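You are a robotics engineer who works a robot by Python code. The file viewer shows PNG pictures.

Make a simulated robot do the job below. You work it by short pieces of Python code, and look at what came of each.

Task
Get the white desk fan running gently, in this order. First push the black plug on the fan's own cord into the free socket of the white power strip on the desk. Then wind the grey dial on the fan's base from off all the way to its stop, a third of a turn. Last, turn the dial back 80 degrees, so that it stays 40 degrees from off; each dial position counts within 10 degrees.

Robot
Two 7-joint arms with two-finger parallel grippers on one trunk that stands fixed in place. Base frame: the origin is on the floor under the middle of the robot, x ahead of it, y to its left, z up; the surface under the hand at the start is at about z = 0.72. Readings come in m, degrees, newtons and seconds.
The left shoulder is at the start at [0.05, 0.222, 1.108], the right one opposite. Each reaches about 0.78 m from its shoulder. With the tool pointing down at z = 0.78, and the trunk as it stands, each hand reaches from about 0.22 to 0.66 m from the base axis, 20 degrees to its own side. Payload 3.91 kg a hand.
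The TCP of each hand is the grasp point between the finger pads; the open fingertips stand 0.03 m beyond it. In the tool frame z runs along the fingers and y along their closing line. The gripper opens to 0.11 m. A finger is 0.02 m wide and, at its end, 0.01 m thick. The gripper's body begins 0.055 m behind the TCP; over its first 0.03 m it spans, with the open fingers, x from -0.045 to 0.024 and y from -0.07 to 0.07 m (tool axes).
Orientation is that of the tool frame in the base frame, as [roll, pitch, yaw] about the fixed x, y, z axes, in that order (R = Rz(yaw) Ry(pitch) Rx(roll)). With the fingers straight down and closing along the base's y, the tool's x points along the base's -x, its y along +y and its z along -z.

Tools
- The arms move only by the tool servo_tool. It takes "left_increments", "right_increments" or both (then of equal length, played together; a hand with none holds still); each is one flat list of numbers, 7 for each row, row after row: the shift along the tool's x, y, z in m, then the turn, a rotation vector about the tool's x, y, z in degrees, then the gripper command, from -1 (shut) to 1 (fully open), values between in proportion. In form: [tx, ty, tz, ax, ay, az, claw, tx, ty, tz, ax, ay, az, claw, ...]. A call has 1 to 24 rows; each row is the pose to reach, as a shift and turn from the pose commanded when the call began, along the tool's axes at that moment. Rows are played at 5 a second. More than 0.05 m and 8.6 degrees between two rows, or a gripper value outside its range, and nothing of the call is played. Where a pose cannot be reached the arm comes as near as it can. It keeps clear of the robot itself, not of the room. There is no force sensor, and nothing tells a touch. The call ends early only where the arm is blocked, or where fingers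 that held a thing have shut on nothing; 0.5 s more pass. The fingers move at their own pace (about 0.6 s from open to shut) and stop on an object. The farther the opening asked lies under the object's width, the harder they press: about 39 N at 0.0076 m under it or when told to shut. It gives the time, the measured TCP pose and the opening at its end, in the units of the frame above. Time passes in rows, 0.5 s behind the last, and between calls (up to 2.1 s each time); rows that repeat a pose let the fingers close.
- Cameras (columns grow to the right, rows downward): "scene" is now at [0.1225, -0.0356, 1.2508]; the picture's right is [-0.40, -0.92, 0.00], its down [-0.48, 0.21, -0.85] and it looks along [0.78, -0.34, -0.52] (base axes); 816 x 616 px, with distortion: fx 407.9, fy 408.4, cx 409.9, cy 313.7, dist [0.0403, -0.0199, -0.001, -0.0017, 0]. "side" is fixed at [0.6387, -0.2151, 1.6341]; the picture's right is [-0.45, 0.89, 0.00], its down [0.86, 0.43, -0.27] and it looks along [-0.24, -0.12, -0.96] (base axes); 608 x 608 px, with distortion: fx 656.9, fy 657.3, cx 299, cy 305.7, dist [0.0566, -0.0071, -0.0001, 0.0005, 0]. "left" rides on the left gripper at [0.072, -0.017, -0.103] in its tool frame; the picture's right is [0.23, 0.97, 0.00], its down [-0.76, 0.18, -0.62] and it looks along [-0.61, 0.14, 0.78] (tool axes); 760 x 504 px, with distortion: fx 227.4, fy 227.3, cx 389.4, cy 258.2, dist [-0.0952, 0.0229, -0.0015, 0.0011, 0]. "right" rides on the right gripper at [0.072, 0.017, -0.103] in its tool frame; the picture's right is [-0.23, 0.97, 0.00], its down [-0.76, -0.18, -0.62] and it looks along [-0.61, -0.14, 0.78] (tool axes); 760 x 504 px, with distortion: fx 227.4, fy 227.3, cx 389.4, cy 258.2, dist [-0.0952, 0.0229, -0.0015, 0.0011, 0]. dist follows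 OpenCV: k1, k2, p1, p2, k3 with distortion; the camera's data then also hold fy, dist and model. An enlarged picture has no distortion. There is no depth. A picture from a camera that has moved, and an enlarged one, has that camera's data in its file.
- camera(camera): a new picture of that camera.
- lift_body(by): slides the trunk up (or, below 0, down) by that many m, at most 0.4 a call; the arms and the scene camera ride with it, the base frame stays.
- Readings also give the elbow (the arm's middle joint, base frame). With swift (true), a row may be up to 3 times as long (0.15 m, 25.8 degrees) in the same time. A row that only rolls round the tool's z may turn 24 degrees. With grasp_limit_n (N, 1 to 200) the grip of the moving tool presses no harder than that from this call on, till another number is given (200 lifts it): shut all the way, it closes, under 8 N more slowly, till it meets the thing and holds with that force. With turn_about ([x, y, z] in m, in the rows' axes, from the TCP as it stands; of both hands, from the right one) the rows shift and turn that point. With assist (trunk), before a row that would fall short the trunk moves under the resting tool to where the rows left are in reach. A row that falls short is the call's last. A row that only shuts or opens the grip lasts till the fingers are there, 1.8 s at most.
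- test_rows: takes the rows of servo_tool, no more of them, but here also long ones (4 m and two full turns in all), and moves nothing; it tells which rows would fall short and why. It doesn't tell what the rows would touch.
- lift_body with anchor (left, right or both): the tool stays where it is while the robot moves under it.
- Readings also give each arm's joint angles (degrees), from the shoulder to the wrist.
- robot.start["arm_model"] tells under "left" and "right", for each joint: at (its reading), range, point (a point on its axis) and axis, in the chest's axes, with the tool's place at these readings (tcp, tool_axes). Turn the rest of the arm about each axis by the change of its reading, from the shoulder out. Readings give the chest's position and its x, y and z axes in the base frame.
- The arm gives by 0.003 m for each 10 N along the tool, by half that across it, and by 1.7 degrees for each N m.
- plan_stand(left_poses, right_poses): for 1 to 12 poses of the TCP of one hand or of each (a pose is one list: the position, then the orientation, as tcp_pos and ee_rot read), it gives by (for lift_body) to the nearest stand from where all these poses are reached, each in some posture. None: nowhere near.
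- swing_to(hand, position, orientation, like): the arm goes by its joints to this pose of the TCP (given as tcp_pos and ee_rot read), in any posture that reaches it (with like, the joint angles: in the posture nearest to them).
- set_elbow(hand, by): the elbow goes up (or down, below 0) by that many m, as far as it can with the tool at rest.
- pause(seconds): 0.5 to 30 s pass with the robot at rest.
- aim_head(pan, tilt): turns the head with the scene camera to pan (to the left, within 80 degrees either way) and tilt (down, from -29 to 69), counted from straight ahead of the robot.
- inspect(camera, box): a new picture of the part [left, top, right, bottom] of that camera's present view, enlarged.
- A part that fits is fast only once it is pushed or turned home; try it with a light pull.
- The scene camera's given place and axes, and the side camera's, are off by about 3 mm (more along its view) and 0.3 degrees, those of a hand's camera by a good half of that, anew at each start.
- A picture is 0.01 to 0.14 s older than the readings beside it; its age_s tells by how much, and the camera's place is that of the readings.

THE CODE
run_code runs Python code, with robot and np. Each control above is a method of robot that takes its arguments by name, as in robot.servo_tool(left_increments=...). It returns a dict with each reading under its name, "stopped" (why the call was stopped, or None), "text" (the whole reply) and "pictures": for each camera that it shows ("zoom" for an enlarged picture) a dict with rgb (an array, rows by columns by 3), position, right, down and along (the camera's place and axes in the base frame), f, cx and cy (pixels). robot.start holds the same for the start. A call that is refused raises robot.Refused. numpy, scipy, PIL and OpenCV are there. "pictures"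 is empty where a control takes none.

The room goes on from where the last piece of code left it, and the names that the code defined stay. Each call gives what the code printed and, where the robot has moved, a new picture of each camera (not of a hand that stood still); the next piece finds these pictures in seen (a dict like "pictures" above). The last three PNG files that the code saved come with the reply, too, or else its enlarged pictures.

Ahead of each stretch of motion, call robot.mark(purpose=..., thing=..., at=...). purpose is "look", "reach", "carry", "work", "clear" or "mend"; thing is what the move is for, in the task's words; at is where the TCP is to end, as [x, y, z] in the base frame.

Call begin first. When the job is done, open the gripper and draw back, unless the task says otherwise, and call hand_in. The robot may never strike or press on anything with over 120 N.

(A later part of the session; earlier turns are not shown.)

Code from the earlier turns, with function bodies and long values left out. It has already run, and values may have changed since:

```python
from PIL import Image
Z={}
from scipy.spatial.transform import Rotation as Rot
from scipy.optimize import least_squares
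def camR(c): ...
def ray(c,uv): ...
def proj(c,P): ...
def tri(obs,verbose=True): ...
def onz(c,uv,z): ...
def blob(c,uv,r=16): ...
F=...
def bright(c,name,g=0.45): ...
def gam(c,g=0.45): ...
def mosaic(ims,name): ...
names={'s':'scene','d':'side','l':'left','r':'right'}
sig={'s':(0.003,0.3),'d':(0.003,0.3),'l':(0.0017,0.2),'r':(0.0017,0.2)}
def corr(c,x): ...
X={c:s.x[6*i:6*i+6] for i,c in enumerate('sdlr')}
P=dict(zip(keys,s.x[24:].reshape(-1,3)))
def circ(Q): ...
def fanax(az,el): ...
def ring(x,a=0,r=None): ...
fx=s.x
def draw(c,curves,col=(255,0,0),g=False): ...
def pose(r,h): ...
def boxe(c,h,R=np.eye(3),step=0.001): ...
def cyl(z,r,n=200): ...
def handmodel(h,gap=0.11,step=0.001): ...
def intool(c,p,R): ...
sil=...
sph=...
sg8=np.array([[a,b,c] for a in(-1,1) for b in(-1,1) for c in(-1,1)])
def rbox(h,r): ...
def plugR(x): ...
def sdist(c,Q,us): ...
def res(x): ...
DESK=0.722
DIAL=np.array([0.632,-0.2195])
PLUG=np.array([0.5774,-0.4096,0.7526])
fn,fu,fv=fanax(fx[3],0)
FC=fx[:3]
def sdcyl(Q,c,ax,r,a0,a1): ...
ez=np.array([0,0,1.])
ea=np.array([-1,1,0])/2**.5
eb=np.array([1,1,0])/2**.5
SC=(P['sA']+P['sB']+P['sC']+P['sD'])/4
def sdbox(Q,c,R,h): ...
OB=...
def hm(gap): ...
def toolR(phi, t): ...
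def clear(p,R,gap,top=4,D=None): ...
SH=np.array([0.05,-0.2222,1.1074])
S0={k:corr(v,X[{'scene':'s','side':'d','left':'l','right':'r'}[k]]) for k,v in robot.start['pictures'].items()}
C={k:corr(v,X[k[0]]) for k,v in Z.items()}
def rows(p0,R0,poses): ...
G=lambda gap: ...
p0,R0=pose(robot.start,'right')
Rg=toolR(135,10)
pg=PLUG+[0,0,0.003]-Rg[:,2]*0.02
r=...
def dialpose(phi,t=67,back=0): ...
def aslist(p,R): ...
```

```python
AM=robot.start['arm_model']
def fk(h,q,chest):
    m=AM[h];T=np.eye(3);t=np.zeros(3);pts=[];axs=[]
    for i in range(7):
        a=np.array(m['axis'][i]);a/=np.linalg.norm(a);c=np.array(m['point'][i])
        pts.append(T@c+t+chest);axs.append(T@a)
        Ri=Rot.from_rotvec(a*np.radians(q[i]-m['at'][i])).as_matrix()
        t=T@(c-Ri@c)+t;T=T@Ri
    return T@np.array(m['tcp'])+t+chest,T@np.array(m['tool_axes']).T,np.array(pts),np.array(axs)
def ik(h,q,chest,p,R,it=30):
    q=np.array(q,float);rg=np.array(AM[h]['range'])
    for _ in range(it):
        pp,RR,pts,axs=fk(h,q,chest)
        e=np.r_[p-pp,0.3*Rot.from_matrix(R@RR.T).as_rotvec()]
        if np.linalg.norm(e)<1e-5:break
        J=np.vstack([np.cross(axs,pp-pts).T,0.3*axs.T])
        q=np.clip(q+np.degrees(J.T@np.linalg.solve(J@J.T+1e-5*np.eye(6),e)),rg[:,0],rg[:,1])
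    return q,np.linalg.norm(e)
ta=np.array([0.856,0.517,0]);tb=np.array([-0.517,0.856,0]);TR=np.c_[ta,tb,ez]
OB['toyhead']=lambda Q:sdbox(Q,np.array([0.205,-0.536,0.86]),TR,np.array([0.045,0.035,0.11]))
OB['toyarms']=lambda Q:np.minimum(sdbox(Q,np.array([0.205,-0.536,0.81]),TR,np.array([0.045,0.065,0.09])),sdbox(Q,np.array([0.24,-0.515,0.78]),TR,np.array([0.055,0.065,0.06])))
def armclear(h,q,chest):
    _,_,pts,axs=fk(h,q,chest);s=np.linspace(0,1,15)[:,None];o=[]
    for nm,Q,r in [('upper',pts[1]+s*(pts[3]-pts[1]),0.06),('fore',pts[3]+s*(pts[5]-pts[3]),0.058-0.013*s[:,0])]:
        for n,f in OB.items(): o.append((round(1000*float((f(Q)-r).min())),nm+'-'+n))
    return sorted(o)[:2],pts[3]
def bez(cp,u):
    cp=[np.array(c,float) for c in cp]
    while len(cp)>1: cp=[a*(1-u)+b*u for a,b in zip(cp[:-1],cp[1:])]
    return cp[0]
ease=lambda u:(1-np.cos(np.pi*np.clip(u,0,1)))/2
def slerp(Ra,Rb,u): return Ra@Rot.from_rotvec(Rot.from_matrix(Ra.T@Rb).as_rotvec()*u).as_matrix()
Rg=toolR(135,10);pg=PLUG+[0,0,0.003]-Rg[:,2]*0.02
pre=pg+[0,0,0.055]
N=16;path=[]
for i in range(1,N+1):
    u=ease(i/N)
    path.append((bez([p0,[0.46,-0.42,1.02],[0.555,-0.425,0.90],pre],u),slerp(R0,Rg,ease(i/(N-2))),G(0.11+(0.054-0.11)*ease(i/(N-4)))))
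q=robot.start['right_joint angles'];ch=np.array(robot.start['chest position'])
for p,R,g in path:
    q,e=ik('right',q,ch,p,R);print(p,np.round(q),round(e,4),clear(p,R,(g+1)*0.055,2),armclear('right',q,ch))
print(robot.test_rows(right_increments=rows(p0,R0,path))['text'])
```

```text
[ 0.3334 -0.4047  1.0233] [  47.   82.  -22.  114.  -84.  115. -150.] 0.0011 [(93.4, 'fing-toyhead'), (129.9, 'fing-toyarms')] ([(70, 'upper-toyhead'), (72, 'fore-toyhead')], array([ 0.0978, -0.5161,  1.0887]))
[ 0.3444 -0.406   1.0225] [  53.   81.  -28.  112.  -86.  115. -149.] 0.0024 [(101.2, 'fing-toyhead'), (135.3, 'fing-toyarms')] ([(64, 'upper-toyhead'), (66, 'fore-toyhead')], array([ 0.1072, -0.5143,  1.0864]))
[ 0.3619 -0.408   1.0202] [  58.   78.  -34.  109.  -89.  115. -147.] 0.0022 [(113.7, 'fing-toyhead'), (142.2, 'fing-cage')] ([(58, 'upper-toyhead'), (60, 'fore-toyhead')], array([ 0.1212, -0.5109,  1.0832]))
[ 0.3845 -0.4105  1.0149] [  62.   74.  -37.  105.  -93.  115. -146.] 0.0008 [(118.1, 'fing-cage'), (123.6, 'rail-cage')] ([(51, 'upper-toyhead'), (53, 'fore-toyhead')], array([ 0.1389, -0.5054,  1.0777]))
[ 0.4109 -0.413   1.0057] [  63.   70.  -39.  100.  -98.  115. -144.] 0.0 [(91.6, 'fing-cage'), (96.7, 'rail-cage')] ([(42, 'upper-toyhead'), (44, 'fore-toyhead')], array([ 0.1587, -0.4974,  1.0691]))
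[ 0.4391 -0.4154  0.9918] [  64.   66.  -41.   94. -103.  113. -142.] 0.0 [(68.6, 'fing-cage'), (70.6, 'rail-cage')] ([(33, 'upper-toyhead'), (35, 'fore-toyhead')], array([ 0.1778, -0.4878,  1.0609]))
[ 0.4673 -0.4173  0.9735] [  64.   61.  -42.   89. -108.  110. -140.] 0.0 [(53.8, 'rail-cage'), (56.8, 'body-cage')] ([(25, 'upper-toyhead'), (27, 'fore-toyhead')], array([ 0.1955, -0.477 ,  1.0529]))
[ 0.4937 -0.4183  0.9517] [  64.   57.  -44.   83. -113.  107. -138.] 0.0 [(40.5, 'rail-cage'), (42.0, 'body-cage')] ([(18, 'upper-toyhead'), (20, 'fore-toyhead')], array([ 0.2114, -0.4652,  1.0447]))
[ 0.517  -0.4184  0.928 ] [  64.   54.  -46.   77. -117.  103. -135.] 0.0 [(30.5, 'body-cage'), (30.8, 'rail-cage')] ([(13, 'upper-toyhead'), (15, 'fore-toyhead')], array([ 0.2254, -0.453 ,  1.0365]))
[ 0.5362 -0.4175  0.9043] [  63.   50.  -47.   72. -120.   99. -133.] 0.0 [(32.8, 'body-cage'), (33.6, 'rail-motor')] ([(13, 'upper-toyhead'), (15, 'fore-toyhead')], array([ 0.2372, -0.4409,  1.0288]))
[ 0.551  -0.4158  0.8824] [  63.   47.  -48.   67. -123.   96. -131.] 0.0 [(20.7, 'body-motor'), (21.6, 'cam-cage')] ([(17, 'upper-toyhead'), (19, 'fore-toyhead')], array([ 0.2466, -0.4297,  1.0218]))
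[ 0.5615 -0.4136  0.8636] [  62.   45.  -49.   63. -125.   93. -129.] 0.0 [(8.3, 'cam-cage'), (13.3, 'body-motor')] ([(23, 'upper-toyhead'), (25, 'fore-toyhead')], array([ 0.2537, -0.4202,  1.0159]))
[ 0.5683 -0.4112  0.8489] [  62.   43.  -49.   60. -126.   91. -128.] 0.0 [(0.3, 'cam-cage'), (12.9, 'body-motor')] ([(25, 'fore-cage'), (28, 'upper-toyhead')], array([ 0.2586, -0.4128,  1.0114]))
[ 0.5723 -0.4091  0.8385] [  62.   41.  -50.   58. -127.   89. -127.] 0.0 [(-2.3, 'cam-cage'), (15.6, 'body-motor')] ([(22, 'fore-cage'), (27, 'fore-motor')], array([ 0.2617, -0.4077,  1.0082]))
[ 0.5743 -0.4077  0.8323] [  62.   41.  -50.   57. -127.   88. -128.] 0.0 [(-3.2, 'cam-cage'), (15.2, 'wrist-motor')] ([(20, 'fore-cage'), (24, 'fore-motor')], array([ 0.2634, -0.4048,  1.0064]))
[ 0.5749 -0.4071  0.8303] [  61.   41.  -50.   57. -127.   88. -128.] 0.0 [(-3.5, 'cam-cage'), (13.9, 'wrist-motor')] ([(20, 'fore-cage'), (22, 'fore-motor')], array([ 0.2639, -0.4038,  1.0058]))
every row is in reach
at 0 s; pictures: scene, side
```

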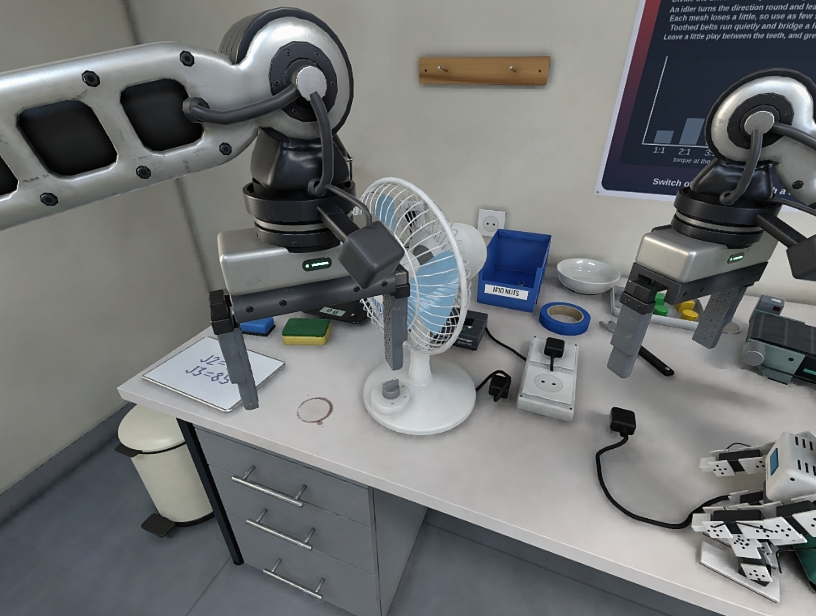

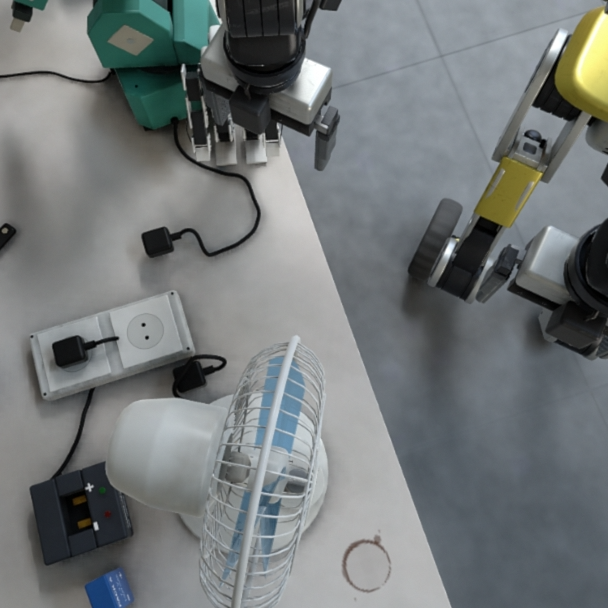

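```python
cord={'s3':[(125,378),(150,362),(200,305),(250,250),(300,207),(350,175),(400,161),(440,175),(480,202),(520,232),(505,280),(470,325),(430,385),(395,445),(360,495)],
'l2':[(660,395),(600,398),(500,413),(400,424),(320,421),(260,400),(215,350),(185,295),(160,240),(200,208),(280,178),(360,152),(440,136),(485,143),(490,165)],
'r2':[(488,273),(460,288),(420,320),(380,357),(340,385),(310,398),(303,375),(305,330),(312,300),(350,263),(400,228),(440,190),(470,150),(480,125)]}
def dens(L): L=np.array(L,float);return np.vstack([np.linspace(a,b,30) for a,b in zip(L[:-1],L[1:])])
CORD=[]
for u in cord['s3']:
    Q=np.array([onz(C['s3'],u,z) for z in np.arange(0.72,0.83,0.0005)]);e=0
    for k in('l2','r2'):
        e=e+(np.linalg.norm(proj(C[k],Q)[:,None]-dens(cord[k])[None],axis=2).min(1))**2
    q=Q[e.argmin()];CORD.append(q);print(np.round([1000*(q-PLUG)@ea,1000*(q-PLUG)@eb,1000*q[2],e.min()**.5],1))
def swivel(q,ch,ang):
    # move along the self-motion until the elbow has the given swivel (0 = level, + = up)
    q=np.array(q,float);p,R,_,_=fk('right',q,ch)
    def sw(q):
        _,_,pts,_=fk('right',q,ch);d=pts[5]-pts[1];d/=np.linalg.norm(d);r=np.cross(d,ez);r/=np.linalg.norm(r);u=np.cross(r,d);e=pts[3]-pts[1];return np.degrees(np.arctan2(e@u,e@r))
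    if ang is None: return sw(q)
    for _ in range(80):
        pp,RR,pts,axs=fk('right',q,ch);J=np.vstack([np.cross(axs,pp-pts).T,0.3*axs.T]);n=np.linalg.svd(J)[2][-1]
        d=ang-sw(q)
        if abs(d)<0.3:break
        g=sw(q+n*0.5)-sw(q);q=q+n*np.clip(d/g*0.5,-5,5);q,_=ik('right',q,ch,p,R,5)
    return q
q0=robot.start['right_joint angles'];print('start swivel',swivel(q0,ch,None))
qg=[61,41,-50,57,-127,88,-128];print(swivel(qg,ch,None))
for nm,pp in(('grasp',pg),('sock',pg+[-0.0277,-0.086,0.013])):
    q,_=ik('right',qg,ch,pp,Rg)
    for a in(-45,-25,0,20,45):
        q=swivel(q,ch,a);print(nm,a,np.round(q),armclear('right',q,ch))
for t in(8,10,12):
  for dz,da,ph in((0,0,135),(0.02,0,135),(0.03,0,140),(0.045,0,135),(0.045,-0.01,135),(0.045,0,145),(0.045,0,150)):
    R=toolR(ph,t);p=PLUG+[0,0,0.003+dz]+ea*da-R[:,2]*0.02
    print(t,dz,da,ph,[c for c in clear(p,R,0.05,8) if not c[1].startswith('fing')][:3])
```

```text
[  2.4  42.1 731.5   4.6]
[ -1.1  39.  733.    6.8]
[ -7.7  33.2 741.5   0.9]
[-13.7  27.3 750.    3.5]
[-19.2  21.1 756.5   0.7]
[-23.8  14.6 761.5   0.9]
[-17.    6.5 772.    5.7]
[ -9.7  -0.6 777.    3.7]
[  0.7  -8.  782.    2. ]
[ 12.3 -15.3 787.5   3.6]
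[ 23.3 -15.1 787.    1.3]
[ 34.5 -12.1 786.5   2.2]
[ 44.8  -8.7 782.5   1.3]
[ 50.1  -5.7 774.5   2.9]
[ 50.2  -1.8 763.5   7.6]
start swivel -19.08077970070479
-27.375962403125943
grasp -45 [  52.   32.  -31.   51. -144.   86. -135.] ([(15, 'fore-cage'), (21, 'fore-motor')], array([ 0.2633, -0.3705,  0.9605]))
grasp -25 [  58.   38.  -53.   51. -127.   80. -129.] ([(18, 'fore-cage'), (21, 'fore-motor')], array([ 0.2645, -0.3933,  0.9899]))
grasp 0 [  71.   42.  -84.   51. -105.   70. -124.] ([(20, 'fore-cage'), (21, 'fore-motor')], array([ 0.2728, -0.4065,  1.0335]))
grasp 20 [  82.   41. -109.   51.  -88.   62. -123.] ([(19, 'fore-cage'), (21, 'fore-motor')], array([ 0.284 , -0.4034,  1.0689]))
grasp 45 [  93.   35. -139.   51.  -63.   51. -126.] ([(16, 'fore-cage'), (21, 'fore-motor')], array([ 0.3016, -0.3828,  1.1066]))
sock -45 [  50.   39.  -24.   48. -142.   86. -145.] ([(21, 'upper-toyhead'), (23, 'fore-toyhead')], array([ 0.2429, -0.4041,  0.9704]))
sock -25 [  57.   46.  -47.   48. -125.   80. -140.] ([(6, 'upper-toyhead'), (8, 'fore-toyhead')], array([ 0.2397, -0.4252,  0.9985]))
sock 0 [  70.   50.  -80.   48. -103.   70. -135.] ([(25, 'upper-toyhead'), (27, 'fore-toyhead')], array([ 0.2444, -0.4384,  1.0402]))
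sock 20 [  82.   50. -108.   48.  -85.   62. -135.] ([(57, 'upper-toyhead'), (59, 'fore-toyhead')], array([ 0.2546, -0.4368,  1.0739]))
sock 45 [  95.   44. -140.   48.  -60.   52. -138.] ([(74, 'fore-motor'), (98, 'fore-cage')], array([ 0.2735, -0.42  ,  1.1099]))
8 0 0 135 [(8.8, 'wrist-motor'), (17.6, 'cam-cage'), (21.9, 'wrist-cage')]
8 0.02 0 135 [(6.1, 'wrist-motor'), (6.8, 'cam-cage'), (21.9, 'wrist-cage')]
8 0.03 0 140 [(9.1, 'wrist-motor'), (10.3, 'cam-cage'), (23.0, 'wrist-cage')]
8 0.045 0 135 [(-1.7, 'cam-cage'), (8.3, 'wrist-motor'), (21.9, 'wrist-cage')]
8 0.045 -0.01 135 [(-0.5, 'cam-cage'), (3.4, 'wrist-motor'), (22.8, 'body-motor')]
8 0.045 0 145 [(12.0, 'wrist-motor'), (13.7, 'cam-cage'), (24.7, 'wrist-cage')]
8 0.045 0 150 [(14.3, 'wrist-motor'), (22.3, 'cam-cage'), (26.8, 'wrist-cage')]
10 0 0 135 [(12.4, 'wrist-motor'), (15.9, 'wrist-cage'), (21.6, 'cam-cage')]
10 0.02 0 135 [(9.9, 'wrist-motor'), (10.6, 'cam-cage'), (15.9, 'wrist-cage')]
10 0.03 0 140 [(13.2, 'wrist-motor'), (13.9, 'cam-cage'), (17.3, 'wrist-cage')]
10 0.045 0 135 [(-0.3, 'cam-cage'), (11.7, 'wrist-motor'), (15.9, 'wrist-cage')]
10 0.045 -0.01 135 [(-0.2, 'cam-cage'), (6.8, 'wrist-motor'), (23.9, 'body-motor')]
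10 0.045 0 145 [(16.4, 'wrist-motor'), (16.5, 'cam-cage'), (19.3, 'wrist-cage')]
10 0.045 0 150 [(19.1, 'wrist-motor'), (21.8, 'wrist-cage'), (25.1, 'cam-cage')]
12 0 0 135 [(9.5, 'wrist-cage'), (16.0, 'wrist-motor'), (25.7, 'cam-cage')]
12 0.02 0 135 [(9.5, 'wrist-cage'), (13.6, 'wrist-motor'), (14.5, 'cam-cage')]
12 0.03 0 140 [(11.4, 'wrist-cage'), (17.4, 'wrist-motor'), (17.9, 'cam-cage')]
12 0.045 0 135 [(3.3, 'cam-cage'), (9.5, 'wrist-cage'), (15.1, 'wrist-motor')]
12 0.045 -0.01 135 [(0.2, 'cam-cage'), (10.1, 'wrist-motor'), (18.1, 'wrist-cage')]
12 0.045 0 145 [(14.0, 'wrist-cage'), (19.8, 'cam-cage'), (20.7, 'wrist-motor')]
12 0.045 0 150 [(16.9, 'wrist-cage'), (23.8, 'wrist-motor'), (27.0, 'body-cage')]
at 0 s; pictures: none, as the robot has not moved
```

```python
GP=PLUG+[0,0,0.0045]+0.003*ea
Rpre=toolR(149,10);pre=GP+[0,0,0.05]-Rpre[:,2]*0.02
robot.mark(purpose='reach',thing="the black plug on the fan's cord",at=[float(v) for v in pre])
r=robot.set_elbow(hand='right',by=0.09);print(r['text'])
last=r
p0,R0=pose(r,'right')
N=16;path=[]
for i in range(1,N+1):
    u=ease(i/N)
    path.append((bez([p0,[0.46,-0.42,1.025],[0.545,-0.43,0.89],pre],u),slerp(R0,Rpre,ease(i/N)),G(0.11+(0.054-0.11)*ease(i/(N-4)))))
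q=r['right_joint angles'];ch=np.array(r['chest position'])
for p,R,g in path:
    q,e=ik('right',q,ch,p,R);print(p,np.round(q),round(e,4),clear(p,R,(g+1)*0.055,2),armclear('right',q,ch))
print(robot.test_rows(right_increments=rows(p0,R0,path))['text'])
```

```text
time: 3.7
left_tcp_pos: [0.3961, -0.076, 1.0503]
left_ee_rot: [180.0, 0.1, -180.0]
left_finger_gap: 0.11
left_joint angles: [103.4, -0.4, -81.1, 79.7, -78.2, 100.8, -97.7]
left_elbow: [0.34, 0.2002, 1.1864]
right_tcp_pos: [0.3298, -0.4043, 1.0234]
right_ee_rot: [-180.0, 0.0, -180.0]
right_finger_gap: 0.11
right_joint angles: [69.6, 86.7, -47.8, 114.9, -81.5, 110.3, -150.7]
right_elbow: [0.0867, -0.5189, 1.1093]
right hand out of reach, approached as far as the arm can: row 1
trunk travel left (down, up): [-0.353, 0.13]
chest position: [-0.0001, 0.0, 1.1109]
chest axes: [[1.0, 0.0, 0.0], [0.0, 1.0, 0.0], [0.0, 0.0, 1.0]]
head pan, tilt: [-23.4, 31.3]
[ 0.3335 -0.4048  1.0234] [  70.   86.  -48.  114.  -82.  110. -151.] 0.0 [(93.7, 'fing-toyhead'), (130.2, 'fing-toyarms')] ([(94, 'upper-toyhead'), (96, 'fore-toyhead')], array([ 0.0884, -0.518 ,  1.1109]))
[ 0.3445 -0.4061  1.023 ] [  70.   84.  -48.  112.  -84.  111. -150.] 0.0 [(102.1, 'fing-toyhead'), (136.2, 'fing-toyarms')] ([(87, 'upper-toyhead'), (89, 'fore-toyhead')], array([ 0.0986, -0.5165,  1.1073]))
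[ 0.3617 -0.4081  1.021 ] [  70.   81.  -48.  109.  -86.  111. -150.] 0.0 [(115.4, 'fing-toyhead'), (144.8, 'fing-cage')] ([(77, 'upper-toyhead'), (79, 'fore-toyhead')], array([ 0.1138, -0.5135,  1.102 ]))
[ 0.3841 -0.4107  1.016 ] [  70.   77.  -49.  104.  -90.  111. -150.] 0.0 [(122.5, 'fing-cage'), (127.0, 'rail-cage')] ([(69, 'upper-toyhead'), (71, 'fore-toyhead')], array([ 0.1318, -0.5086,  1.0958]))
[ 0.4098 -0.4136  1.0065] [  71.   73.  -50.   99.  -94.  110. -150.] 0.0 [(97.3, 'fing-cage'), (101.2, 'rail-cage')] ([(61, 'upper-toyhead'), (63, 'fore-toyhead')], array([ 0.1507, -0.5021,  1.0891]))
[ 0.4371 -0.4164  0.992 ] [  70.   69.  -51.   94.  -98.  108. -150.] 0.0 [(74.1, 'fing-cage'), (74.9, 'rail-cage')] ([(54, 'upper-toyhead'), (56, 'fore-toyhead')], array([ 0.1691, -0.4941,  1.0819]))
[ 0.4642 -0.4186  0.9725] [  70.   65.  -53.   88. -102.  105. -149.] 0.0 [(54.3, 'rail-cage'), (58.4, 'body-cage')] ([(46, 'upper-toyhead'), (48, 'fore-toyhead')], array([ 0.1863, -0.4849,  1.074 ]))
[ 0.4896 -0.42    0.9494] [  69.   61.  -54.   83. -106.  102. -149.] 0.0 [(45.9, 'rail-cage'), (47.1, 'body-cage')] ([(37, 'upper-toyhead'), (39, 'fore-toyhead')], array([ 0.2019, -0.4748,  1.0655]))
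[ 0.5121 -0.4202  0.9244] [  68.   57.  -56.   77. -109.   98. -148.] 0.0 [(38.3, 'body-cage'), (38.3, 'rail-cage')] ([(29, 'upper-toyhead'), (31, 'fore-toyhead')], array([ 0.2159, -0.464 ,  1.0565]))
[ 0.5309 -0.4192  0.8997] [  67.   54.  -57.   72. -112.   94. -146.] 0.0 [(31.5, 'body-cage'), (32.8, 'rail-cage')] ([(23, 'upper-toyhead'), (25, 'fore-toyhead')], array([ 0.2279, -0.4531,  1.0477]))
[ 0.5457 -0.4171  0.8773] [  66.   51.  -57.   68. -114.   90. -145.] 0.0 [(32.1, 'body-cage'), (33.8, 'rail-cage')] ([(21, 'upper-toyhead'), (23, 'fore-toyhead')], array([ 0.2378, -0.4427,  1.0396]))
[ 0.5566 -0.4143  0.8585] [  65.   48.  -58.   64. -116.   87. -143.] 0.0 [(26.9, 'body-motor'), (29.7, 'wrist-cage')] ([(22, 'upper-toyhead'), (24, 'fore-toyhead')], array([ 0.2454, -0.4335,  1.0327]))
[ 0.5642 -0.4111  0.8442] [  65.   46.  -59.   61. -117.   85. -142.] 0.0 [(24.1, 'wrist-cage'), (25.4, 'body-motor')] ([(24, 'upper-toyhead'), (26, 'fore-toyhead')], array([ 0.2508, -0.4262,  1.0273]))
[ 0.5689 -0.4083  0.8343] [  64.   45.  -59.   60. -118.   84. -140.] 0.0 [(21.5, 'wrist-cage'), (25.7, 'cam-cage')] ([(27, 'upper-toyhead'), (28, 'fore-cage')], array([ 0.2544, -0.4211,  1.0235]))
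[ 0.5715 -0.4064  0.8286] [  64.   44.  -59.   59. -118.   83. -140.] 0.0 [(19.6, 'wrist-cage'), (22.4, 'wrist-motor')] ([(25, 'fore-cage'), (28, 'upper-toyhead')], array([ 0.2563, -0.4181,  1.0213]))
[ 0.5723 -0.4057  0.8268] [  64.   44.  -59.   59. -118.   83. -139.] 0.0 [(18.8, 'wrist-cage'), (21.1, 'wrist-motor')] ([(24, 'fore-cage'), (29, 'upper-toyhead')], array([ 0.2569, -0.4171,  1.0205]))
every row is in reach
at 4 s; pictures: scene, side
```

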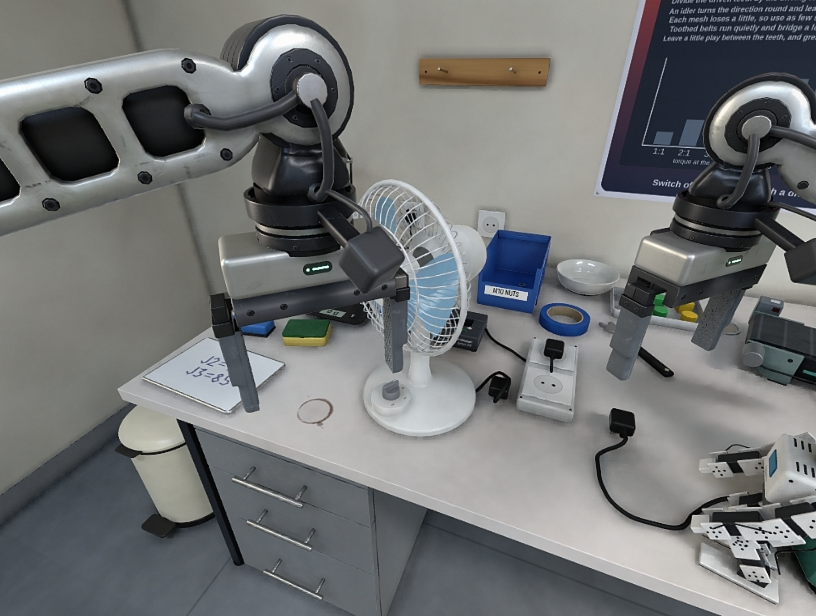

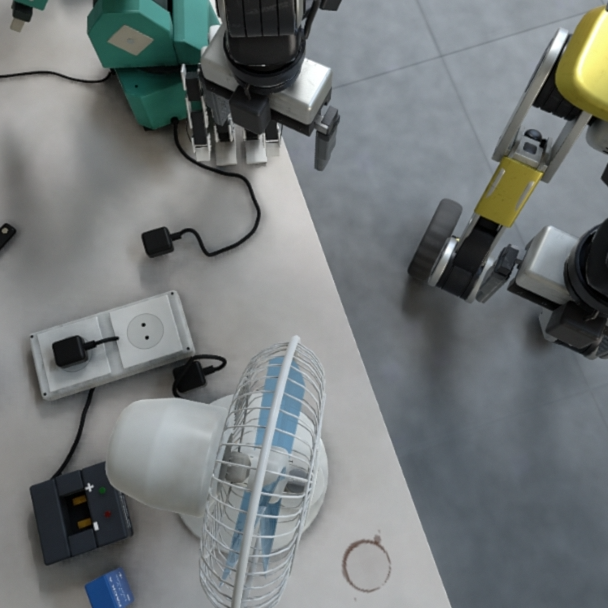

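```python
CMD={'right':(p0.copy(),R0.copy()),'left':pose(last,'left')}
def go(path=None,lpath=None,**kw):
    global last
    a={}
    if path: a['right_increments']=rows(*CMD['right'],path)
    if lpath: a['left_increments']=rows(*CMD['left'],lpath)
    r=robot.servo_tool(**a,**kw);last=r
    print(r['text'])
    for h,pa in(('right',path),('left',lpath)):
        if pa:
            p,R=pose(r,h)
            print(h,'err mm',np.round(1000*(p-pa[-1][0]),1),'deg',np.round(np.degrees(Rot.from_matrix(R@pa[-1][1].T).as_rotvec()),2))
            CMD[h]=(pa[-1][0].copy(),pa[-1][1].copy()) if not r['stopped'] else (p,R)
    return r
def check(path,show=False):
    q=last['right_joint angles'];ch=np.array(last['chest position']);w={}
    for p,R,g in path:
        q,e=ik('right',q,ch,p,R);c=clear(p,R,(g+1)*0.055,5);a,el=armclear('right',q,ch)
        if show: print(p,np.round(q),round(e,4),c[:2],a[:1],el)
        for d,n in c+a: w[n]=min(w.get(n,999),d)
    w=sorted((d,n) for n,d in w.items());print(w[:7]);return w
mid=np.array([0.525,-0.428,0.96]);Rmid=toolR(155,8)
N=11;path=[]
for i in range(1,N+1):
    u=ease(i/N)
    path.append((bez([p0,[0.48,-0.425,1.025],mid],u),slerp(R0,Rmid,u),G(0.11+(0.054-0.11)*ease(i/(N-2)))))
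w=check(path)
if w[0][0]>20:
    go(path)
```

```text
[(41, 'upper-toyhead'), (42.4, 'rail-cage'), (43, 'fore-toyhead'), (43.1, 'body-cage'), (56.0, 'rail-motor'), (61.8, 'fing-cage'), (64.1, 'body-motor')]
time: 6.1
left_tcp_pos: [0.3961, -0.0761, 1.0503]
left_ee_rot: [180.0, 0.1, -180.0]
left_finger_gap: 0.11
left_joint angles: [103.5, -0.4, -81.1, 79.7, -78.2, 100.8, -97.7]
left_elbow: [0.34, 0.2002, 1.1864]
right_tcp_pos: [0.5247, -0.427, 0.9629]
right_ee_rot: [-179.9, 7.9, 155.1]
right_finger_gap: 0.0528
right_joint angles: [75.1, 56.5, -58.0, 73.9, -108.7, 99.8, -143.1]
right_elbow: [0.224, -0.4621, 1.0742]
right joints allow a turn about the tool's z of: [320.0, -30.0]
trunk travel left (down, up): [-0.353, 0.13]
chest position: [-0.0001, -0.0001, 1.1108]
chest axes: [[1.0, 0.0, 0.0001], [0.0, 1.0, 0.0001], [-0.0001, -0.0001, 1.0]]
head pan, tilt: [-23.4, 31.3]
right err mm [-0.3  1.   2.9] deg [-0.05  0.13  0.09]
at 6 s; pictures: scene, right, side
```

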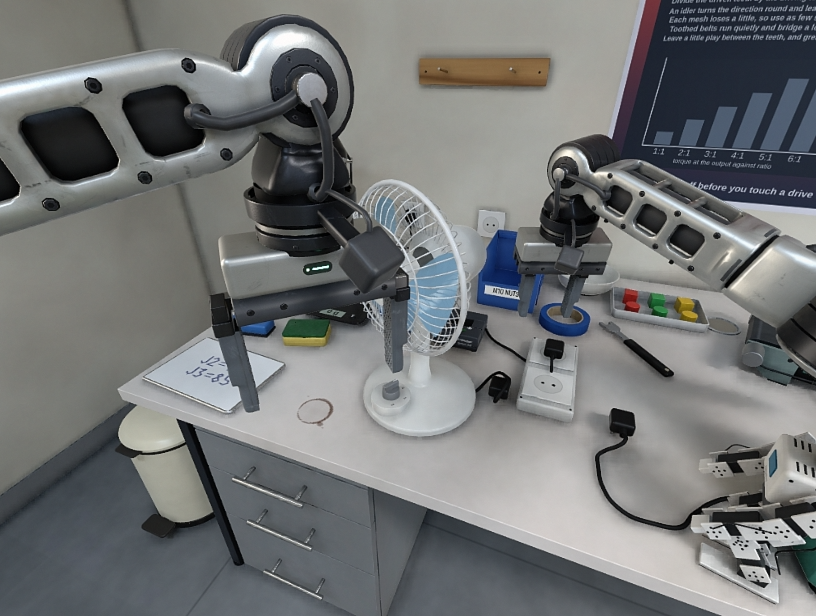

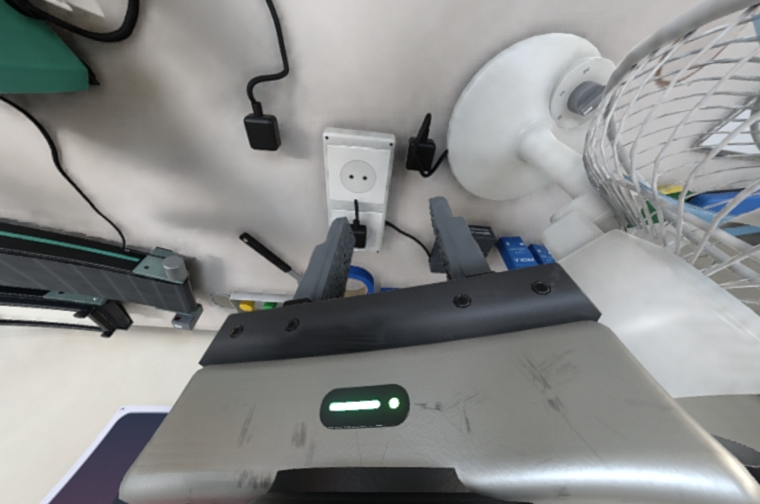

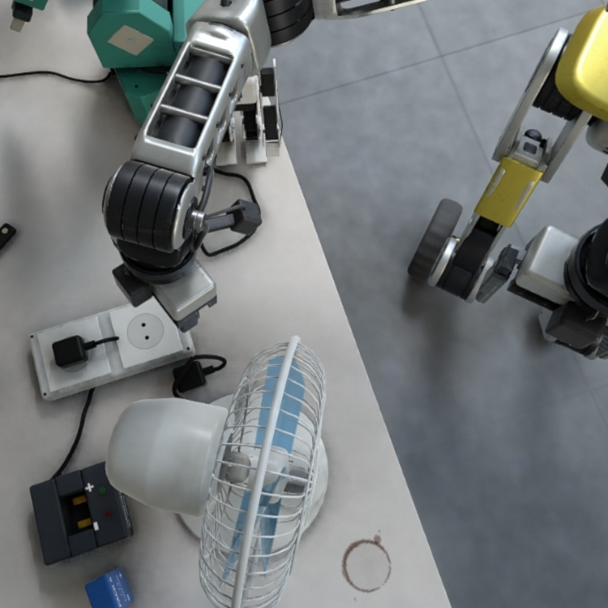

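```python
def shot(key,box):
    r=robot.inspect(camera=names[key[0]],box=[int(round(b)) for b in box]);Z[key]=r['pictures']['zoom'];C[key]=corr(Z[key],X[key[0]]);return r
r=shot('r5',[315,115,445,200]);print(r['text'])
shot('r6',[440,20,760,300]);shot('r7',[535,55,635,125])
for n in('hA','hB','sA','sB'):
    u=proj(C['r5'],P[n])[0];b=blob(C['r5'],u,22);print(n,u,b,1000*(onz(C['r5'],b,P[n][2])-P[n]))
def onplane(c,uv,p,n):
    o,d=ray(c,uv);return o+d*((p-o)@n)/(d@n)
im=draw(C['r6'],[boxe([0,0,0],[0.03,0.035,0.03],np.c_[fn,fu,ez],0.0005)+FC-0.08*fn-0.08*ez]+[ring(fx,a,r_) for a,r_ in [(0,None),(-0.042,0.135)]])
Image.fromarray(im).save('a.png');Image.fromarray(C['r5']['rgb']).save('b.png');Image.fromarray(C['r7']['rgb']).save('c.png')
```

```text
5.54 times; it has an f, cx and cy of its own
hA [304.4932 381.5956] [298.6746 380.2804] [-1.1693 -0.9052  0.    ]
hB [228.462  373.6255] [222.5455 372.5662] [-1.1163 -0.9531  0.    ]
sA [453.5803 186.3004] [446.6886 185.011 ] [-1.2002 -1.0681  0.    ]
sB [ 83.7316 141.1595] [ 77.023  140.3574] [-1.0238 -1.0317  0.    ]
at 6 s; pictures: a.png, b.png, c.png
```

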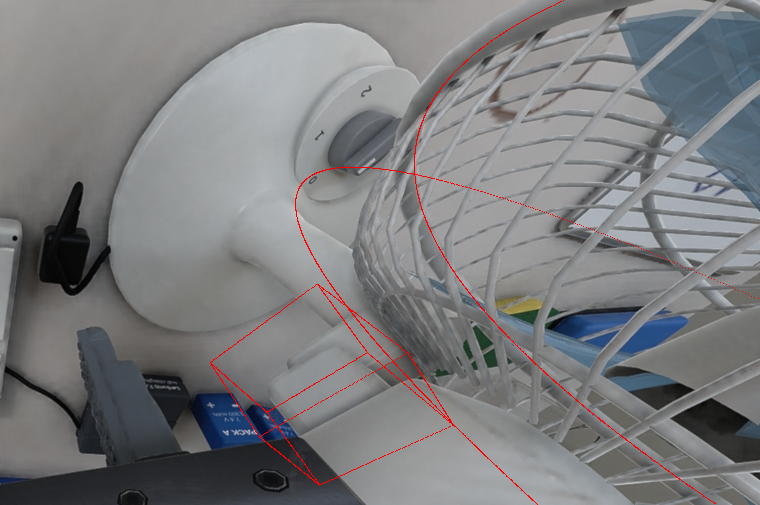

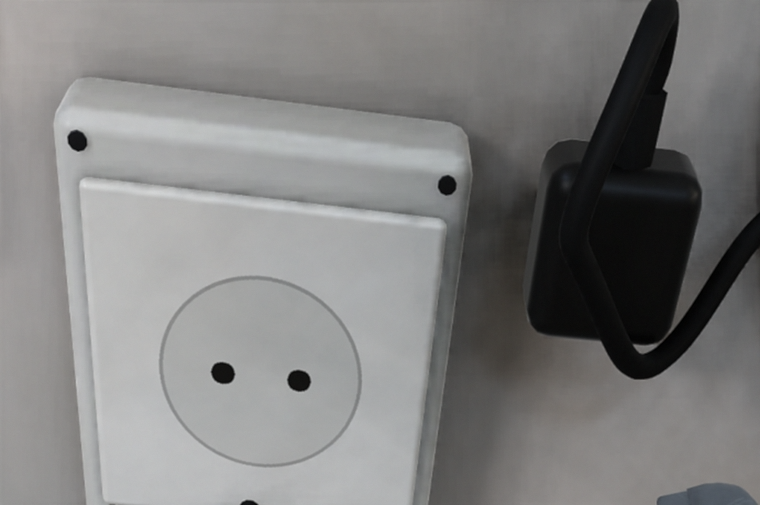

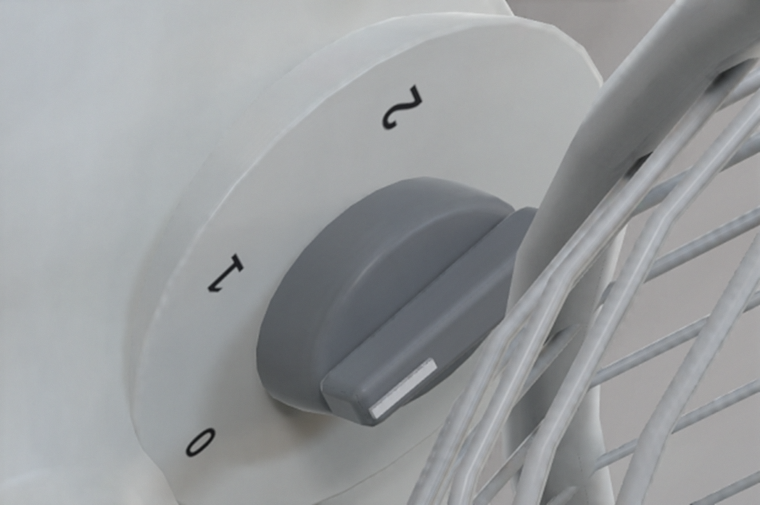

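```python
for n in('hA','hB','sA','sB'): F[n]['r5']=blob(C['r5'],proj(C['r5'],P[n])[0],22)
F['n1']['r7']=(226,274);F['n2']['r7']=(402,107);F['n0']={'s5':(523,197),'r7':(200.5,442)}
F['pi']['r7']=(433,364);F['po']['r7']=(374,413)
def BA():
    global X,P,C
    keys=list(F);P0=np.array([tri([(Z[k],uv) for k,uv in F[n].items()],False) for n in keys])
    def res(x):
        X={c:x[6*i:6*i+6] for i,c in enumerate('sdlr')};Q=dict(zip(keys,x[24:].reshape(-1,3)));r=[];cc={}
        for n in keys:
            for k,uv in F[n].items():
                if k not in cc: cc[k]=corr(Z[k],X[k[0]])
                c=cc[k];d=np.linalg.norm(Q[n]-c['position'])
                r+=list((proj(c,Q[n])[0]-uv)/c['f']*d/(0.00025 if n[0] in 'hs' else 0.0005))
        for c in X:
            s=np.array([1,1,1.6])*sig[c][0]/1.3
            r+=list(X[c][:3]/s)+list(X[c][3:]/np.radians(sig[c][1]/1.3))
        for a in ['sB','sC','sD']: r.append((Q[a][2]-Q['sA'][2])/0.0002)
        for a,b in(('c1','c2'),('n0','n1'),('n1','n2'),('hA','hB')): r.append((Q[a][2]-Q[b][2])/0.0002)
        return np.array(r)
    s=least_squares(res,np.r_[np.zeros(24),P0.ravel()],x_scale=0.001)
    X={c:s.x[6*i:6*i+6] for i,c in enumerate('sdlr')};P=dict(zip(keys,s.x[24:].reshape(-1,3)))
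    C={k:corr(v,X[k[0]]) for k,v in Z.items()}
    print(s.cost)
    for c in X: print(c,X[c][:3]*1000,np.degrees(X[c][3:]))
    print({n:P[n] for n in('hA','hB','sA','c1','n0','n1','n2','pi','po')})
BA()
sil['r5']=[(560,142),(580,140),(545,156),(536,190),(529,250),(526,300),(530,325),(545,336),(580,340),(650,344),(668,335),(680,300),(692,245),(702,200),(697,175),(688,155),(670,150)]
def plugshape(x):
    Q=rbox(x[6:9],x[9]);Q[:,:2]*=(1-x[10]*Q[:,2:3]/x[8]);return Q
def fitplug():
    def res(x):
        Q=plugshape(x)@plugR(x).T+x[:3];r=[]
        for k,us in sil.items(): r+=sdist(C[k],Q,us)
        return r
    s=least_squares(res,[0.5777,-0.4096,0.752,0,0,np.radians(135),0.019,0.018,0.012,0.005,0],x_scale=[.001]*3+[.05]*3+[.001]*4+[.05],loss='soft_l1')
    print(s.x[:3],np.degrees(s.x[3:6]),s.x[6:],np.std(s.fun));return s.x
px=fitplug();PLUG=px[:3].copy()
OB['bracket']=lambda Q:sdbox(Q,FC-0.08*fn-0.07*ez,np.c_[fn,fu,ez],np.array([0.028,0.028,0.03]))
GP=PLUG+[0,0,0.0045]+0.003*ea
Rpre=toolR(147,10);pre=GP+[0,0,0.042]-Rpre[:,2]*0.02
N=9;path=[]
for i in range(1,N+1):
    u=ease(i/N)
    path.append((bez([mid,[0.545,-0.425,0.875],pre+[-0.004,-0.003,0.03],pre],u),slerp(Rmid,Rpre,u),G(0.054)))
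w=check(path,True)
```

```text
4.660958631149379
s [-0.116  -0.002   1.2643] [ 0.0397 -0.0699  0.0666]
d [0.2427 0.0158 1.2082] [ 0.0526 -0.1114  0.0682]
l [-0.0595 -0.8535 -0.0259] [-0.0382  0.0016 -0.2225]
r [ 0.5372 -0.19   -2.6107] [-0.1548  0.0911 -0.0036]
{'hA': array([ 0.5539, -0.488 ,  0.7553]), 'hB': array([ 0.5406, -0.5014,  0.7553]), 'sA': array([ 0.5417, -0.4315,  0.7512]), 'c1': array([ 0.637 , -0.0965,  0.7233]), 'n0': array([ 0.6373, -0.2455,  0.7598]), 'n1': array([ 0.6119, -0.2383,  0.7598]), 'n2': array([ 0.6049, -0.2129,  0.7598]), 'pi': array([ 0.6321, -0.2253,  0.7863]), 'po': array([ 0.6341, -0.2335,  0.7863])}
[ 0.5751 -0.4093  0.754 ] [ -0.4404  -2.0866 136.3781] [0.0195 0.0179 0.0119 0.0059 0.0147] 1.5948590634021427
[ 0.5268 -0.4277  0.9525] [  74.   56.  -58.   73. -109.   98. -143.] 0.0 [(41.6, 'rail-cage'), (42.0, 'body-cage')] [(44, 'upper-toyhead')] [ 0.2259 -0.46    1.0718]
[ 0.532  -0.4264  0.9325] [  72.   55.  -59.   72. -110.   96. -142.] 0.0 [(39.3, 'body-cage'), (39.9, 'rail-cage')] [(38, 'upper-toyhead')] [ 0.2277 -0.4574  1.0648]
[ 0.5399 -0.4236  0.9065] [  70.   54.  -60.   70. -111.   92. -141.] 0.0 [(37.0, 'rail-motor'), (37.1, 'body-cage')] [(31, 'upper-toyhead')] [ 0.2319 -0.4521  1.0555]
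[ 0.5491 -0.4192  0.8809] [  68.   51.  -61.   67. -113.   89. -140.] 0.0 [(30.2, 'body-motor'), (32.1, 'rail-motor')] [(26, 'upper-toyhead')] [ 0.2384 -0.4443  1.0462]
[ 0.5577 -0.4141  0.8593] [  67.   49.  -61.   64. -114.   86. -139.] 0.0 [(24.7, 'body-motor'), (27.4, 'wrist-cage')] [(25, 'upper-toyhead')] [ 0.2453 -0.4357  1.0381]
[ 0.5642 -0.4097  0.8428] [  66.   47.  -62.   62. -115.   84. -138.] 0.0 [(21.7, 'wrist-cage'), (24.8, 'body-motor')] [(26, 'upper-toyhead')] [ 0.2508 -0.4282  1.0318]
[ 0.568  -0.4068  0.8306] [  65.   46.  -62.   60. -116.   82. -137.] 0.0 [(19.2, 'wrist-cage'), (23.1, 'cam-cage')] [(26, 'fore-cage')] [ 0.2542 -0.4229  1.0271]
[ 0.5697 -0.4056  0.8229] [  65.   45.  -63.   59. -116.   81. -136.] 0.0 [(17.3, 'wrist-cage'), (21.9, 'wrist-motor')] [(24, 'fore-cage')] [ 0.2556 -0.4202  1.0241]
[ 0.5701 -0.4053  0.8202] [  65.   45.  -63.   59. -117.   81. -136.] 0.0 [(16.8, 'wrist-cage'), (21.0, 'wrist-motor')] [(23, 'fore-cage')] [ 0.256  -0.4193  1.0231]
[(16.8, 'wrist-cage'), (21.0, 'wrist-motor'), (22.4, 'cam-cage'), (23, 'fore-cage'), (24.7, 'body-motor'), (25, 'upper-toyhead'), (26.8, 'body-cage')]
at 6 s; pictures: none, as the robot has not moved
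```

```python
go(path)
def around(cam,Pt,half):
    c=robot.camera(camera=cam)['pictures'][cam];u=proj(c,Pt)[0];h,w=c['rgb'].shape[:2];hy=half*h/w
    return [max(0,u[0]-half),max(0,u[1]-hy),min(w,u[0]+half),min(h,u[1]+hy)]
SOCK=(P['hA']+P['hB'])/2
shot('r8',around('right',PLUG,100));shot('r9',around('right',SOCK+0.02*ea,90));shot('s11',around('scene',PLUG+[0,0,0.02],50));shot('l7',around('left',PLUG+[0,0,0.02],50))
def ov(k,extra=[],g=False):
    p,R=pose(last,'right');return draw(C[k],[handmodel('right',last['right_finger_gap'],0.0002)['fing']@R.T+p]+extra,g=g)
pb=boxe([0,0,0],px[6:9],step=0.0002)@plugR(px).T+px[:3]
mosaic([ov(k,[pb]) for k in('r8','r9','s11','l7')],'m.png')
for n in('hA','hB','sA','sB'):
    u=proj(C['r9'],P[n])[0];b=blob(C['r9'],u,30);print(n,u,b,1000*(onz(C['r9'],b,P[n][2])-P[n]))
```

```text
time: 8.2
left_tcp_pos: [0.3961, -0.076, 1.0503]
left_ee_rot: [180.0, 0.1, -180.0]
left_finger_gap: 0.11
left_joint angles: [103.5, -0.4, -81.1, 79.7, -78.2, 100.8, -97.7]
left_elbow: [0.34, 0.2002, 1.1864]
right_tcp_pos: [0.5693, -0.4061, 0.8207]
right_ee_rot: [179.9, 9.8, 147.2]
right_finger_gap: 0.0528
right_joint angles: [64.9, 45.1, -63.0, 59.0, -116.0, 81.0, -136.4]
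right_elbow: [0.2555, -0.4202, 1.0238]
right joints allow a turn about the tool's z of: [320.0, -30.0]
trunk travel left (down, up): [-0.353, 0.13]
chest position: [-0.0001, 0.0, 1.1108]
chest axes: [[1.0, 0.0, 0.0], [0.0, 1.0, 0.0], [0.0, 0.0, 1.0]]
head pan, tilt: [-23.4, 31.3]
right err mm [-0.8 -0.8  0.5] deg [0.19 0.11 0.22]
hA [472.278  333.8556] [483.3396 339.8814] [2.866  0.0413 0.    ]
hB [391.0268 337.0969] [402.748  342.9625] [2.8541 0.0922 0.    ]
sA [568.8854 128.0939] [572.4404 137.1497] [ 1.6198 -1.1509  0.    ]
sB [145.5152 143.397 ] [156.1669 131.0201] [0.6299 4.1585 0.    ]
at 8 s; pictures: scene, right, side, m.png
```

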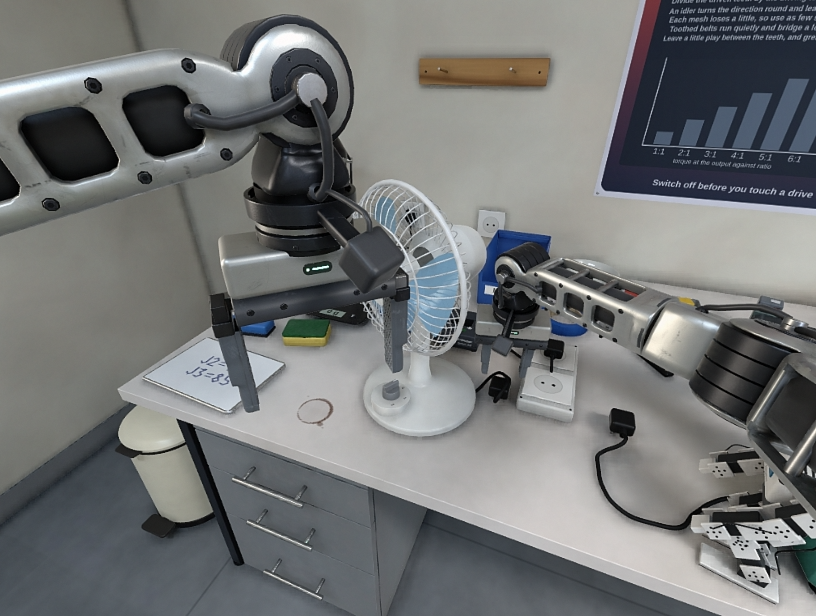

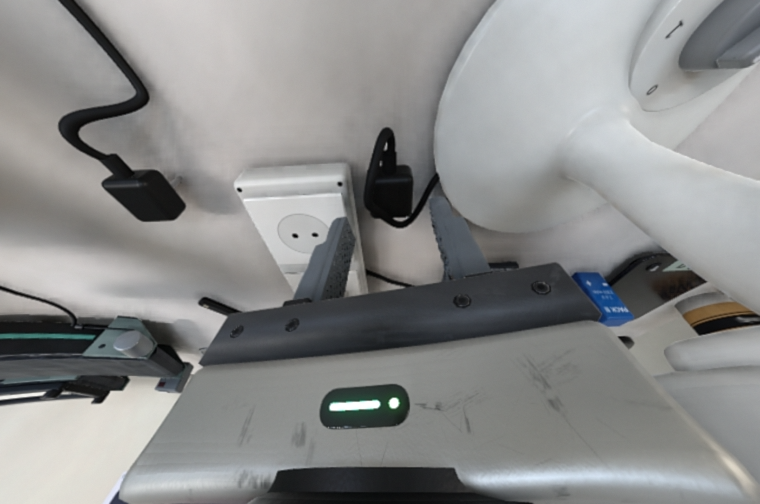

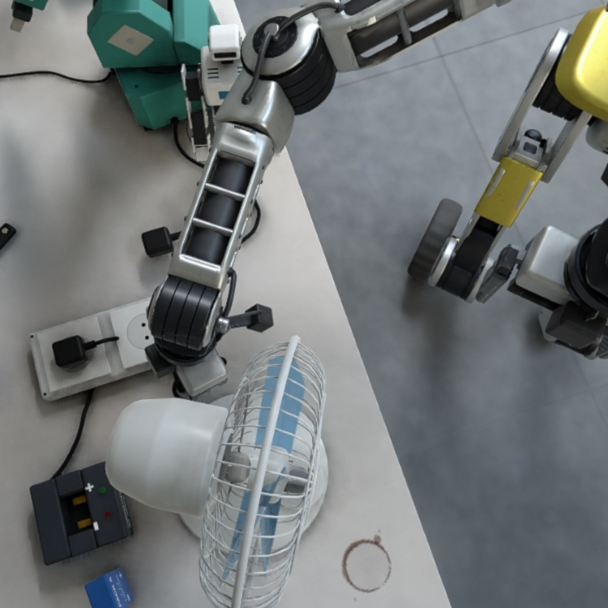

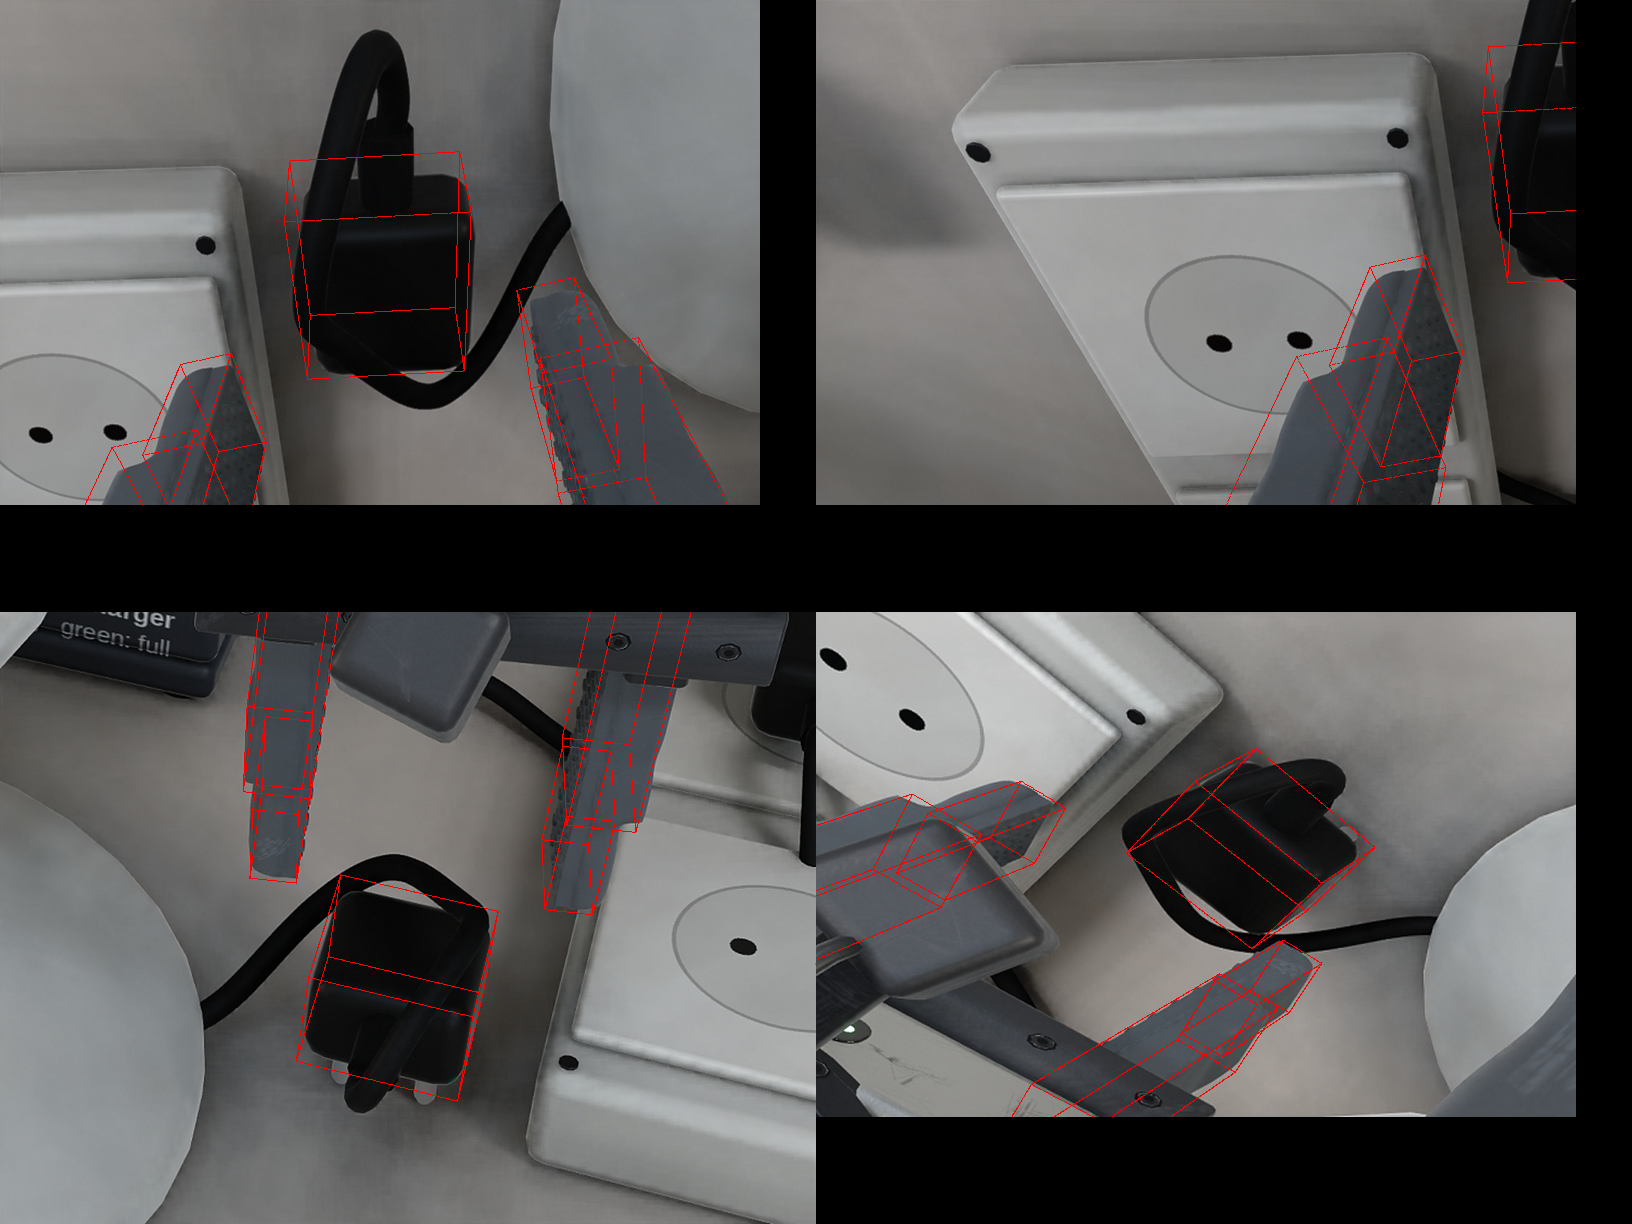

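```python
shot('r10',[205,290,325,370]);shot('r11',[440,255,560,335])
p,R=pose(last,'right')
shot('s12',around('scene',p+R@[0.024,0,-0.065],45));shot('l8',around('left',p+R@[0.024,0,-0.065],65))
mosaic([Z[k]['rgb'] for k in('r10','r11','s12','l8')],'m.png')
shot('r12',[620,0,760,110])
Image.fromarray(Z['r12']['rgb']).save('a.png');Image.fromarray(gam(Z['r8'])).save('b.png')
print(Z['r10']['position'],Z['r9']['position'],seen['right']['position'],p+R@[0.072,0.017,-0.103])
for k,rr in(('r1',robot.start),('r9',last)):
    c=intool(Z[k],*pose(rr,'right'));print(c['position'],c['right'],c['along'])
```

```text
[ 0.5052 -0.345   0.9124] [ 0.5052 -0.345   0.9124] [ 0.5052 -0.345   0.9124] [ 0.504 -0.344  0.91 ]
[ 0.0723  0.0168 -0.1051] [-0.2263  0.9741 -0.0003] [-0.6087 -0.1412  0.7807]
[ 0.0701  0.0168 -0.1051] [-0.2295  0.9733 -0.0007] [-0.6064 -0.1425  0.7822]
at 8 s; pictures: m.png, a.png, b.png
```

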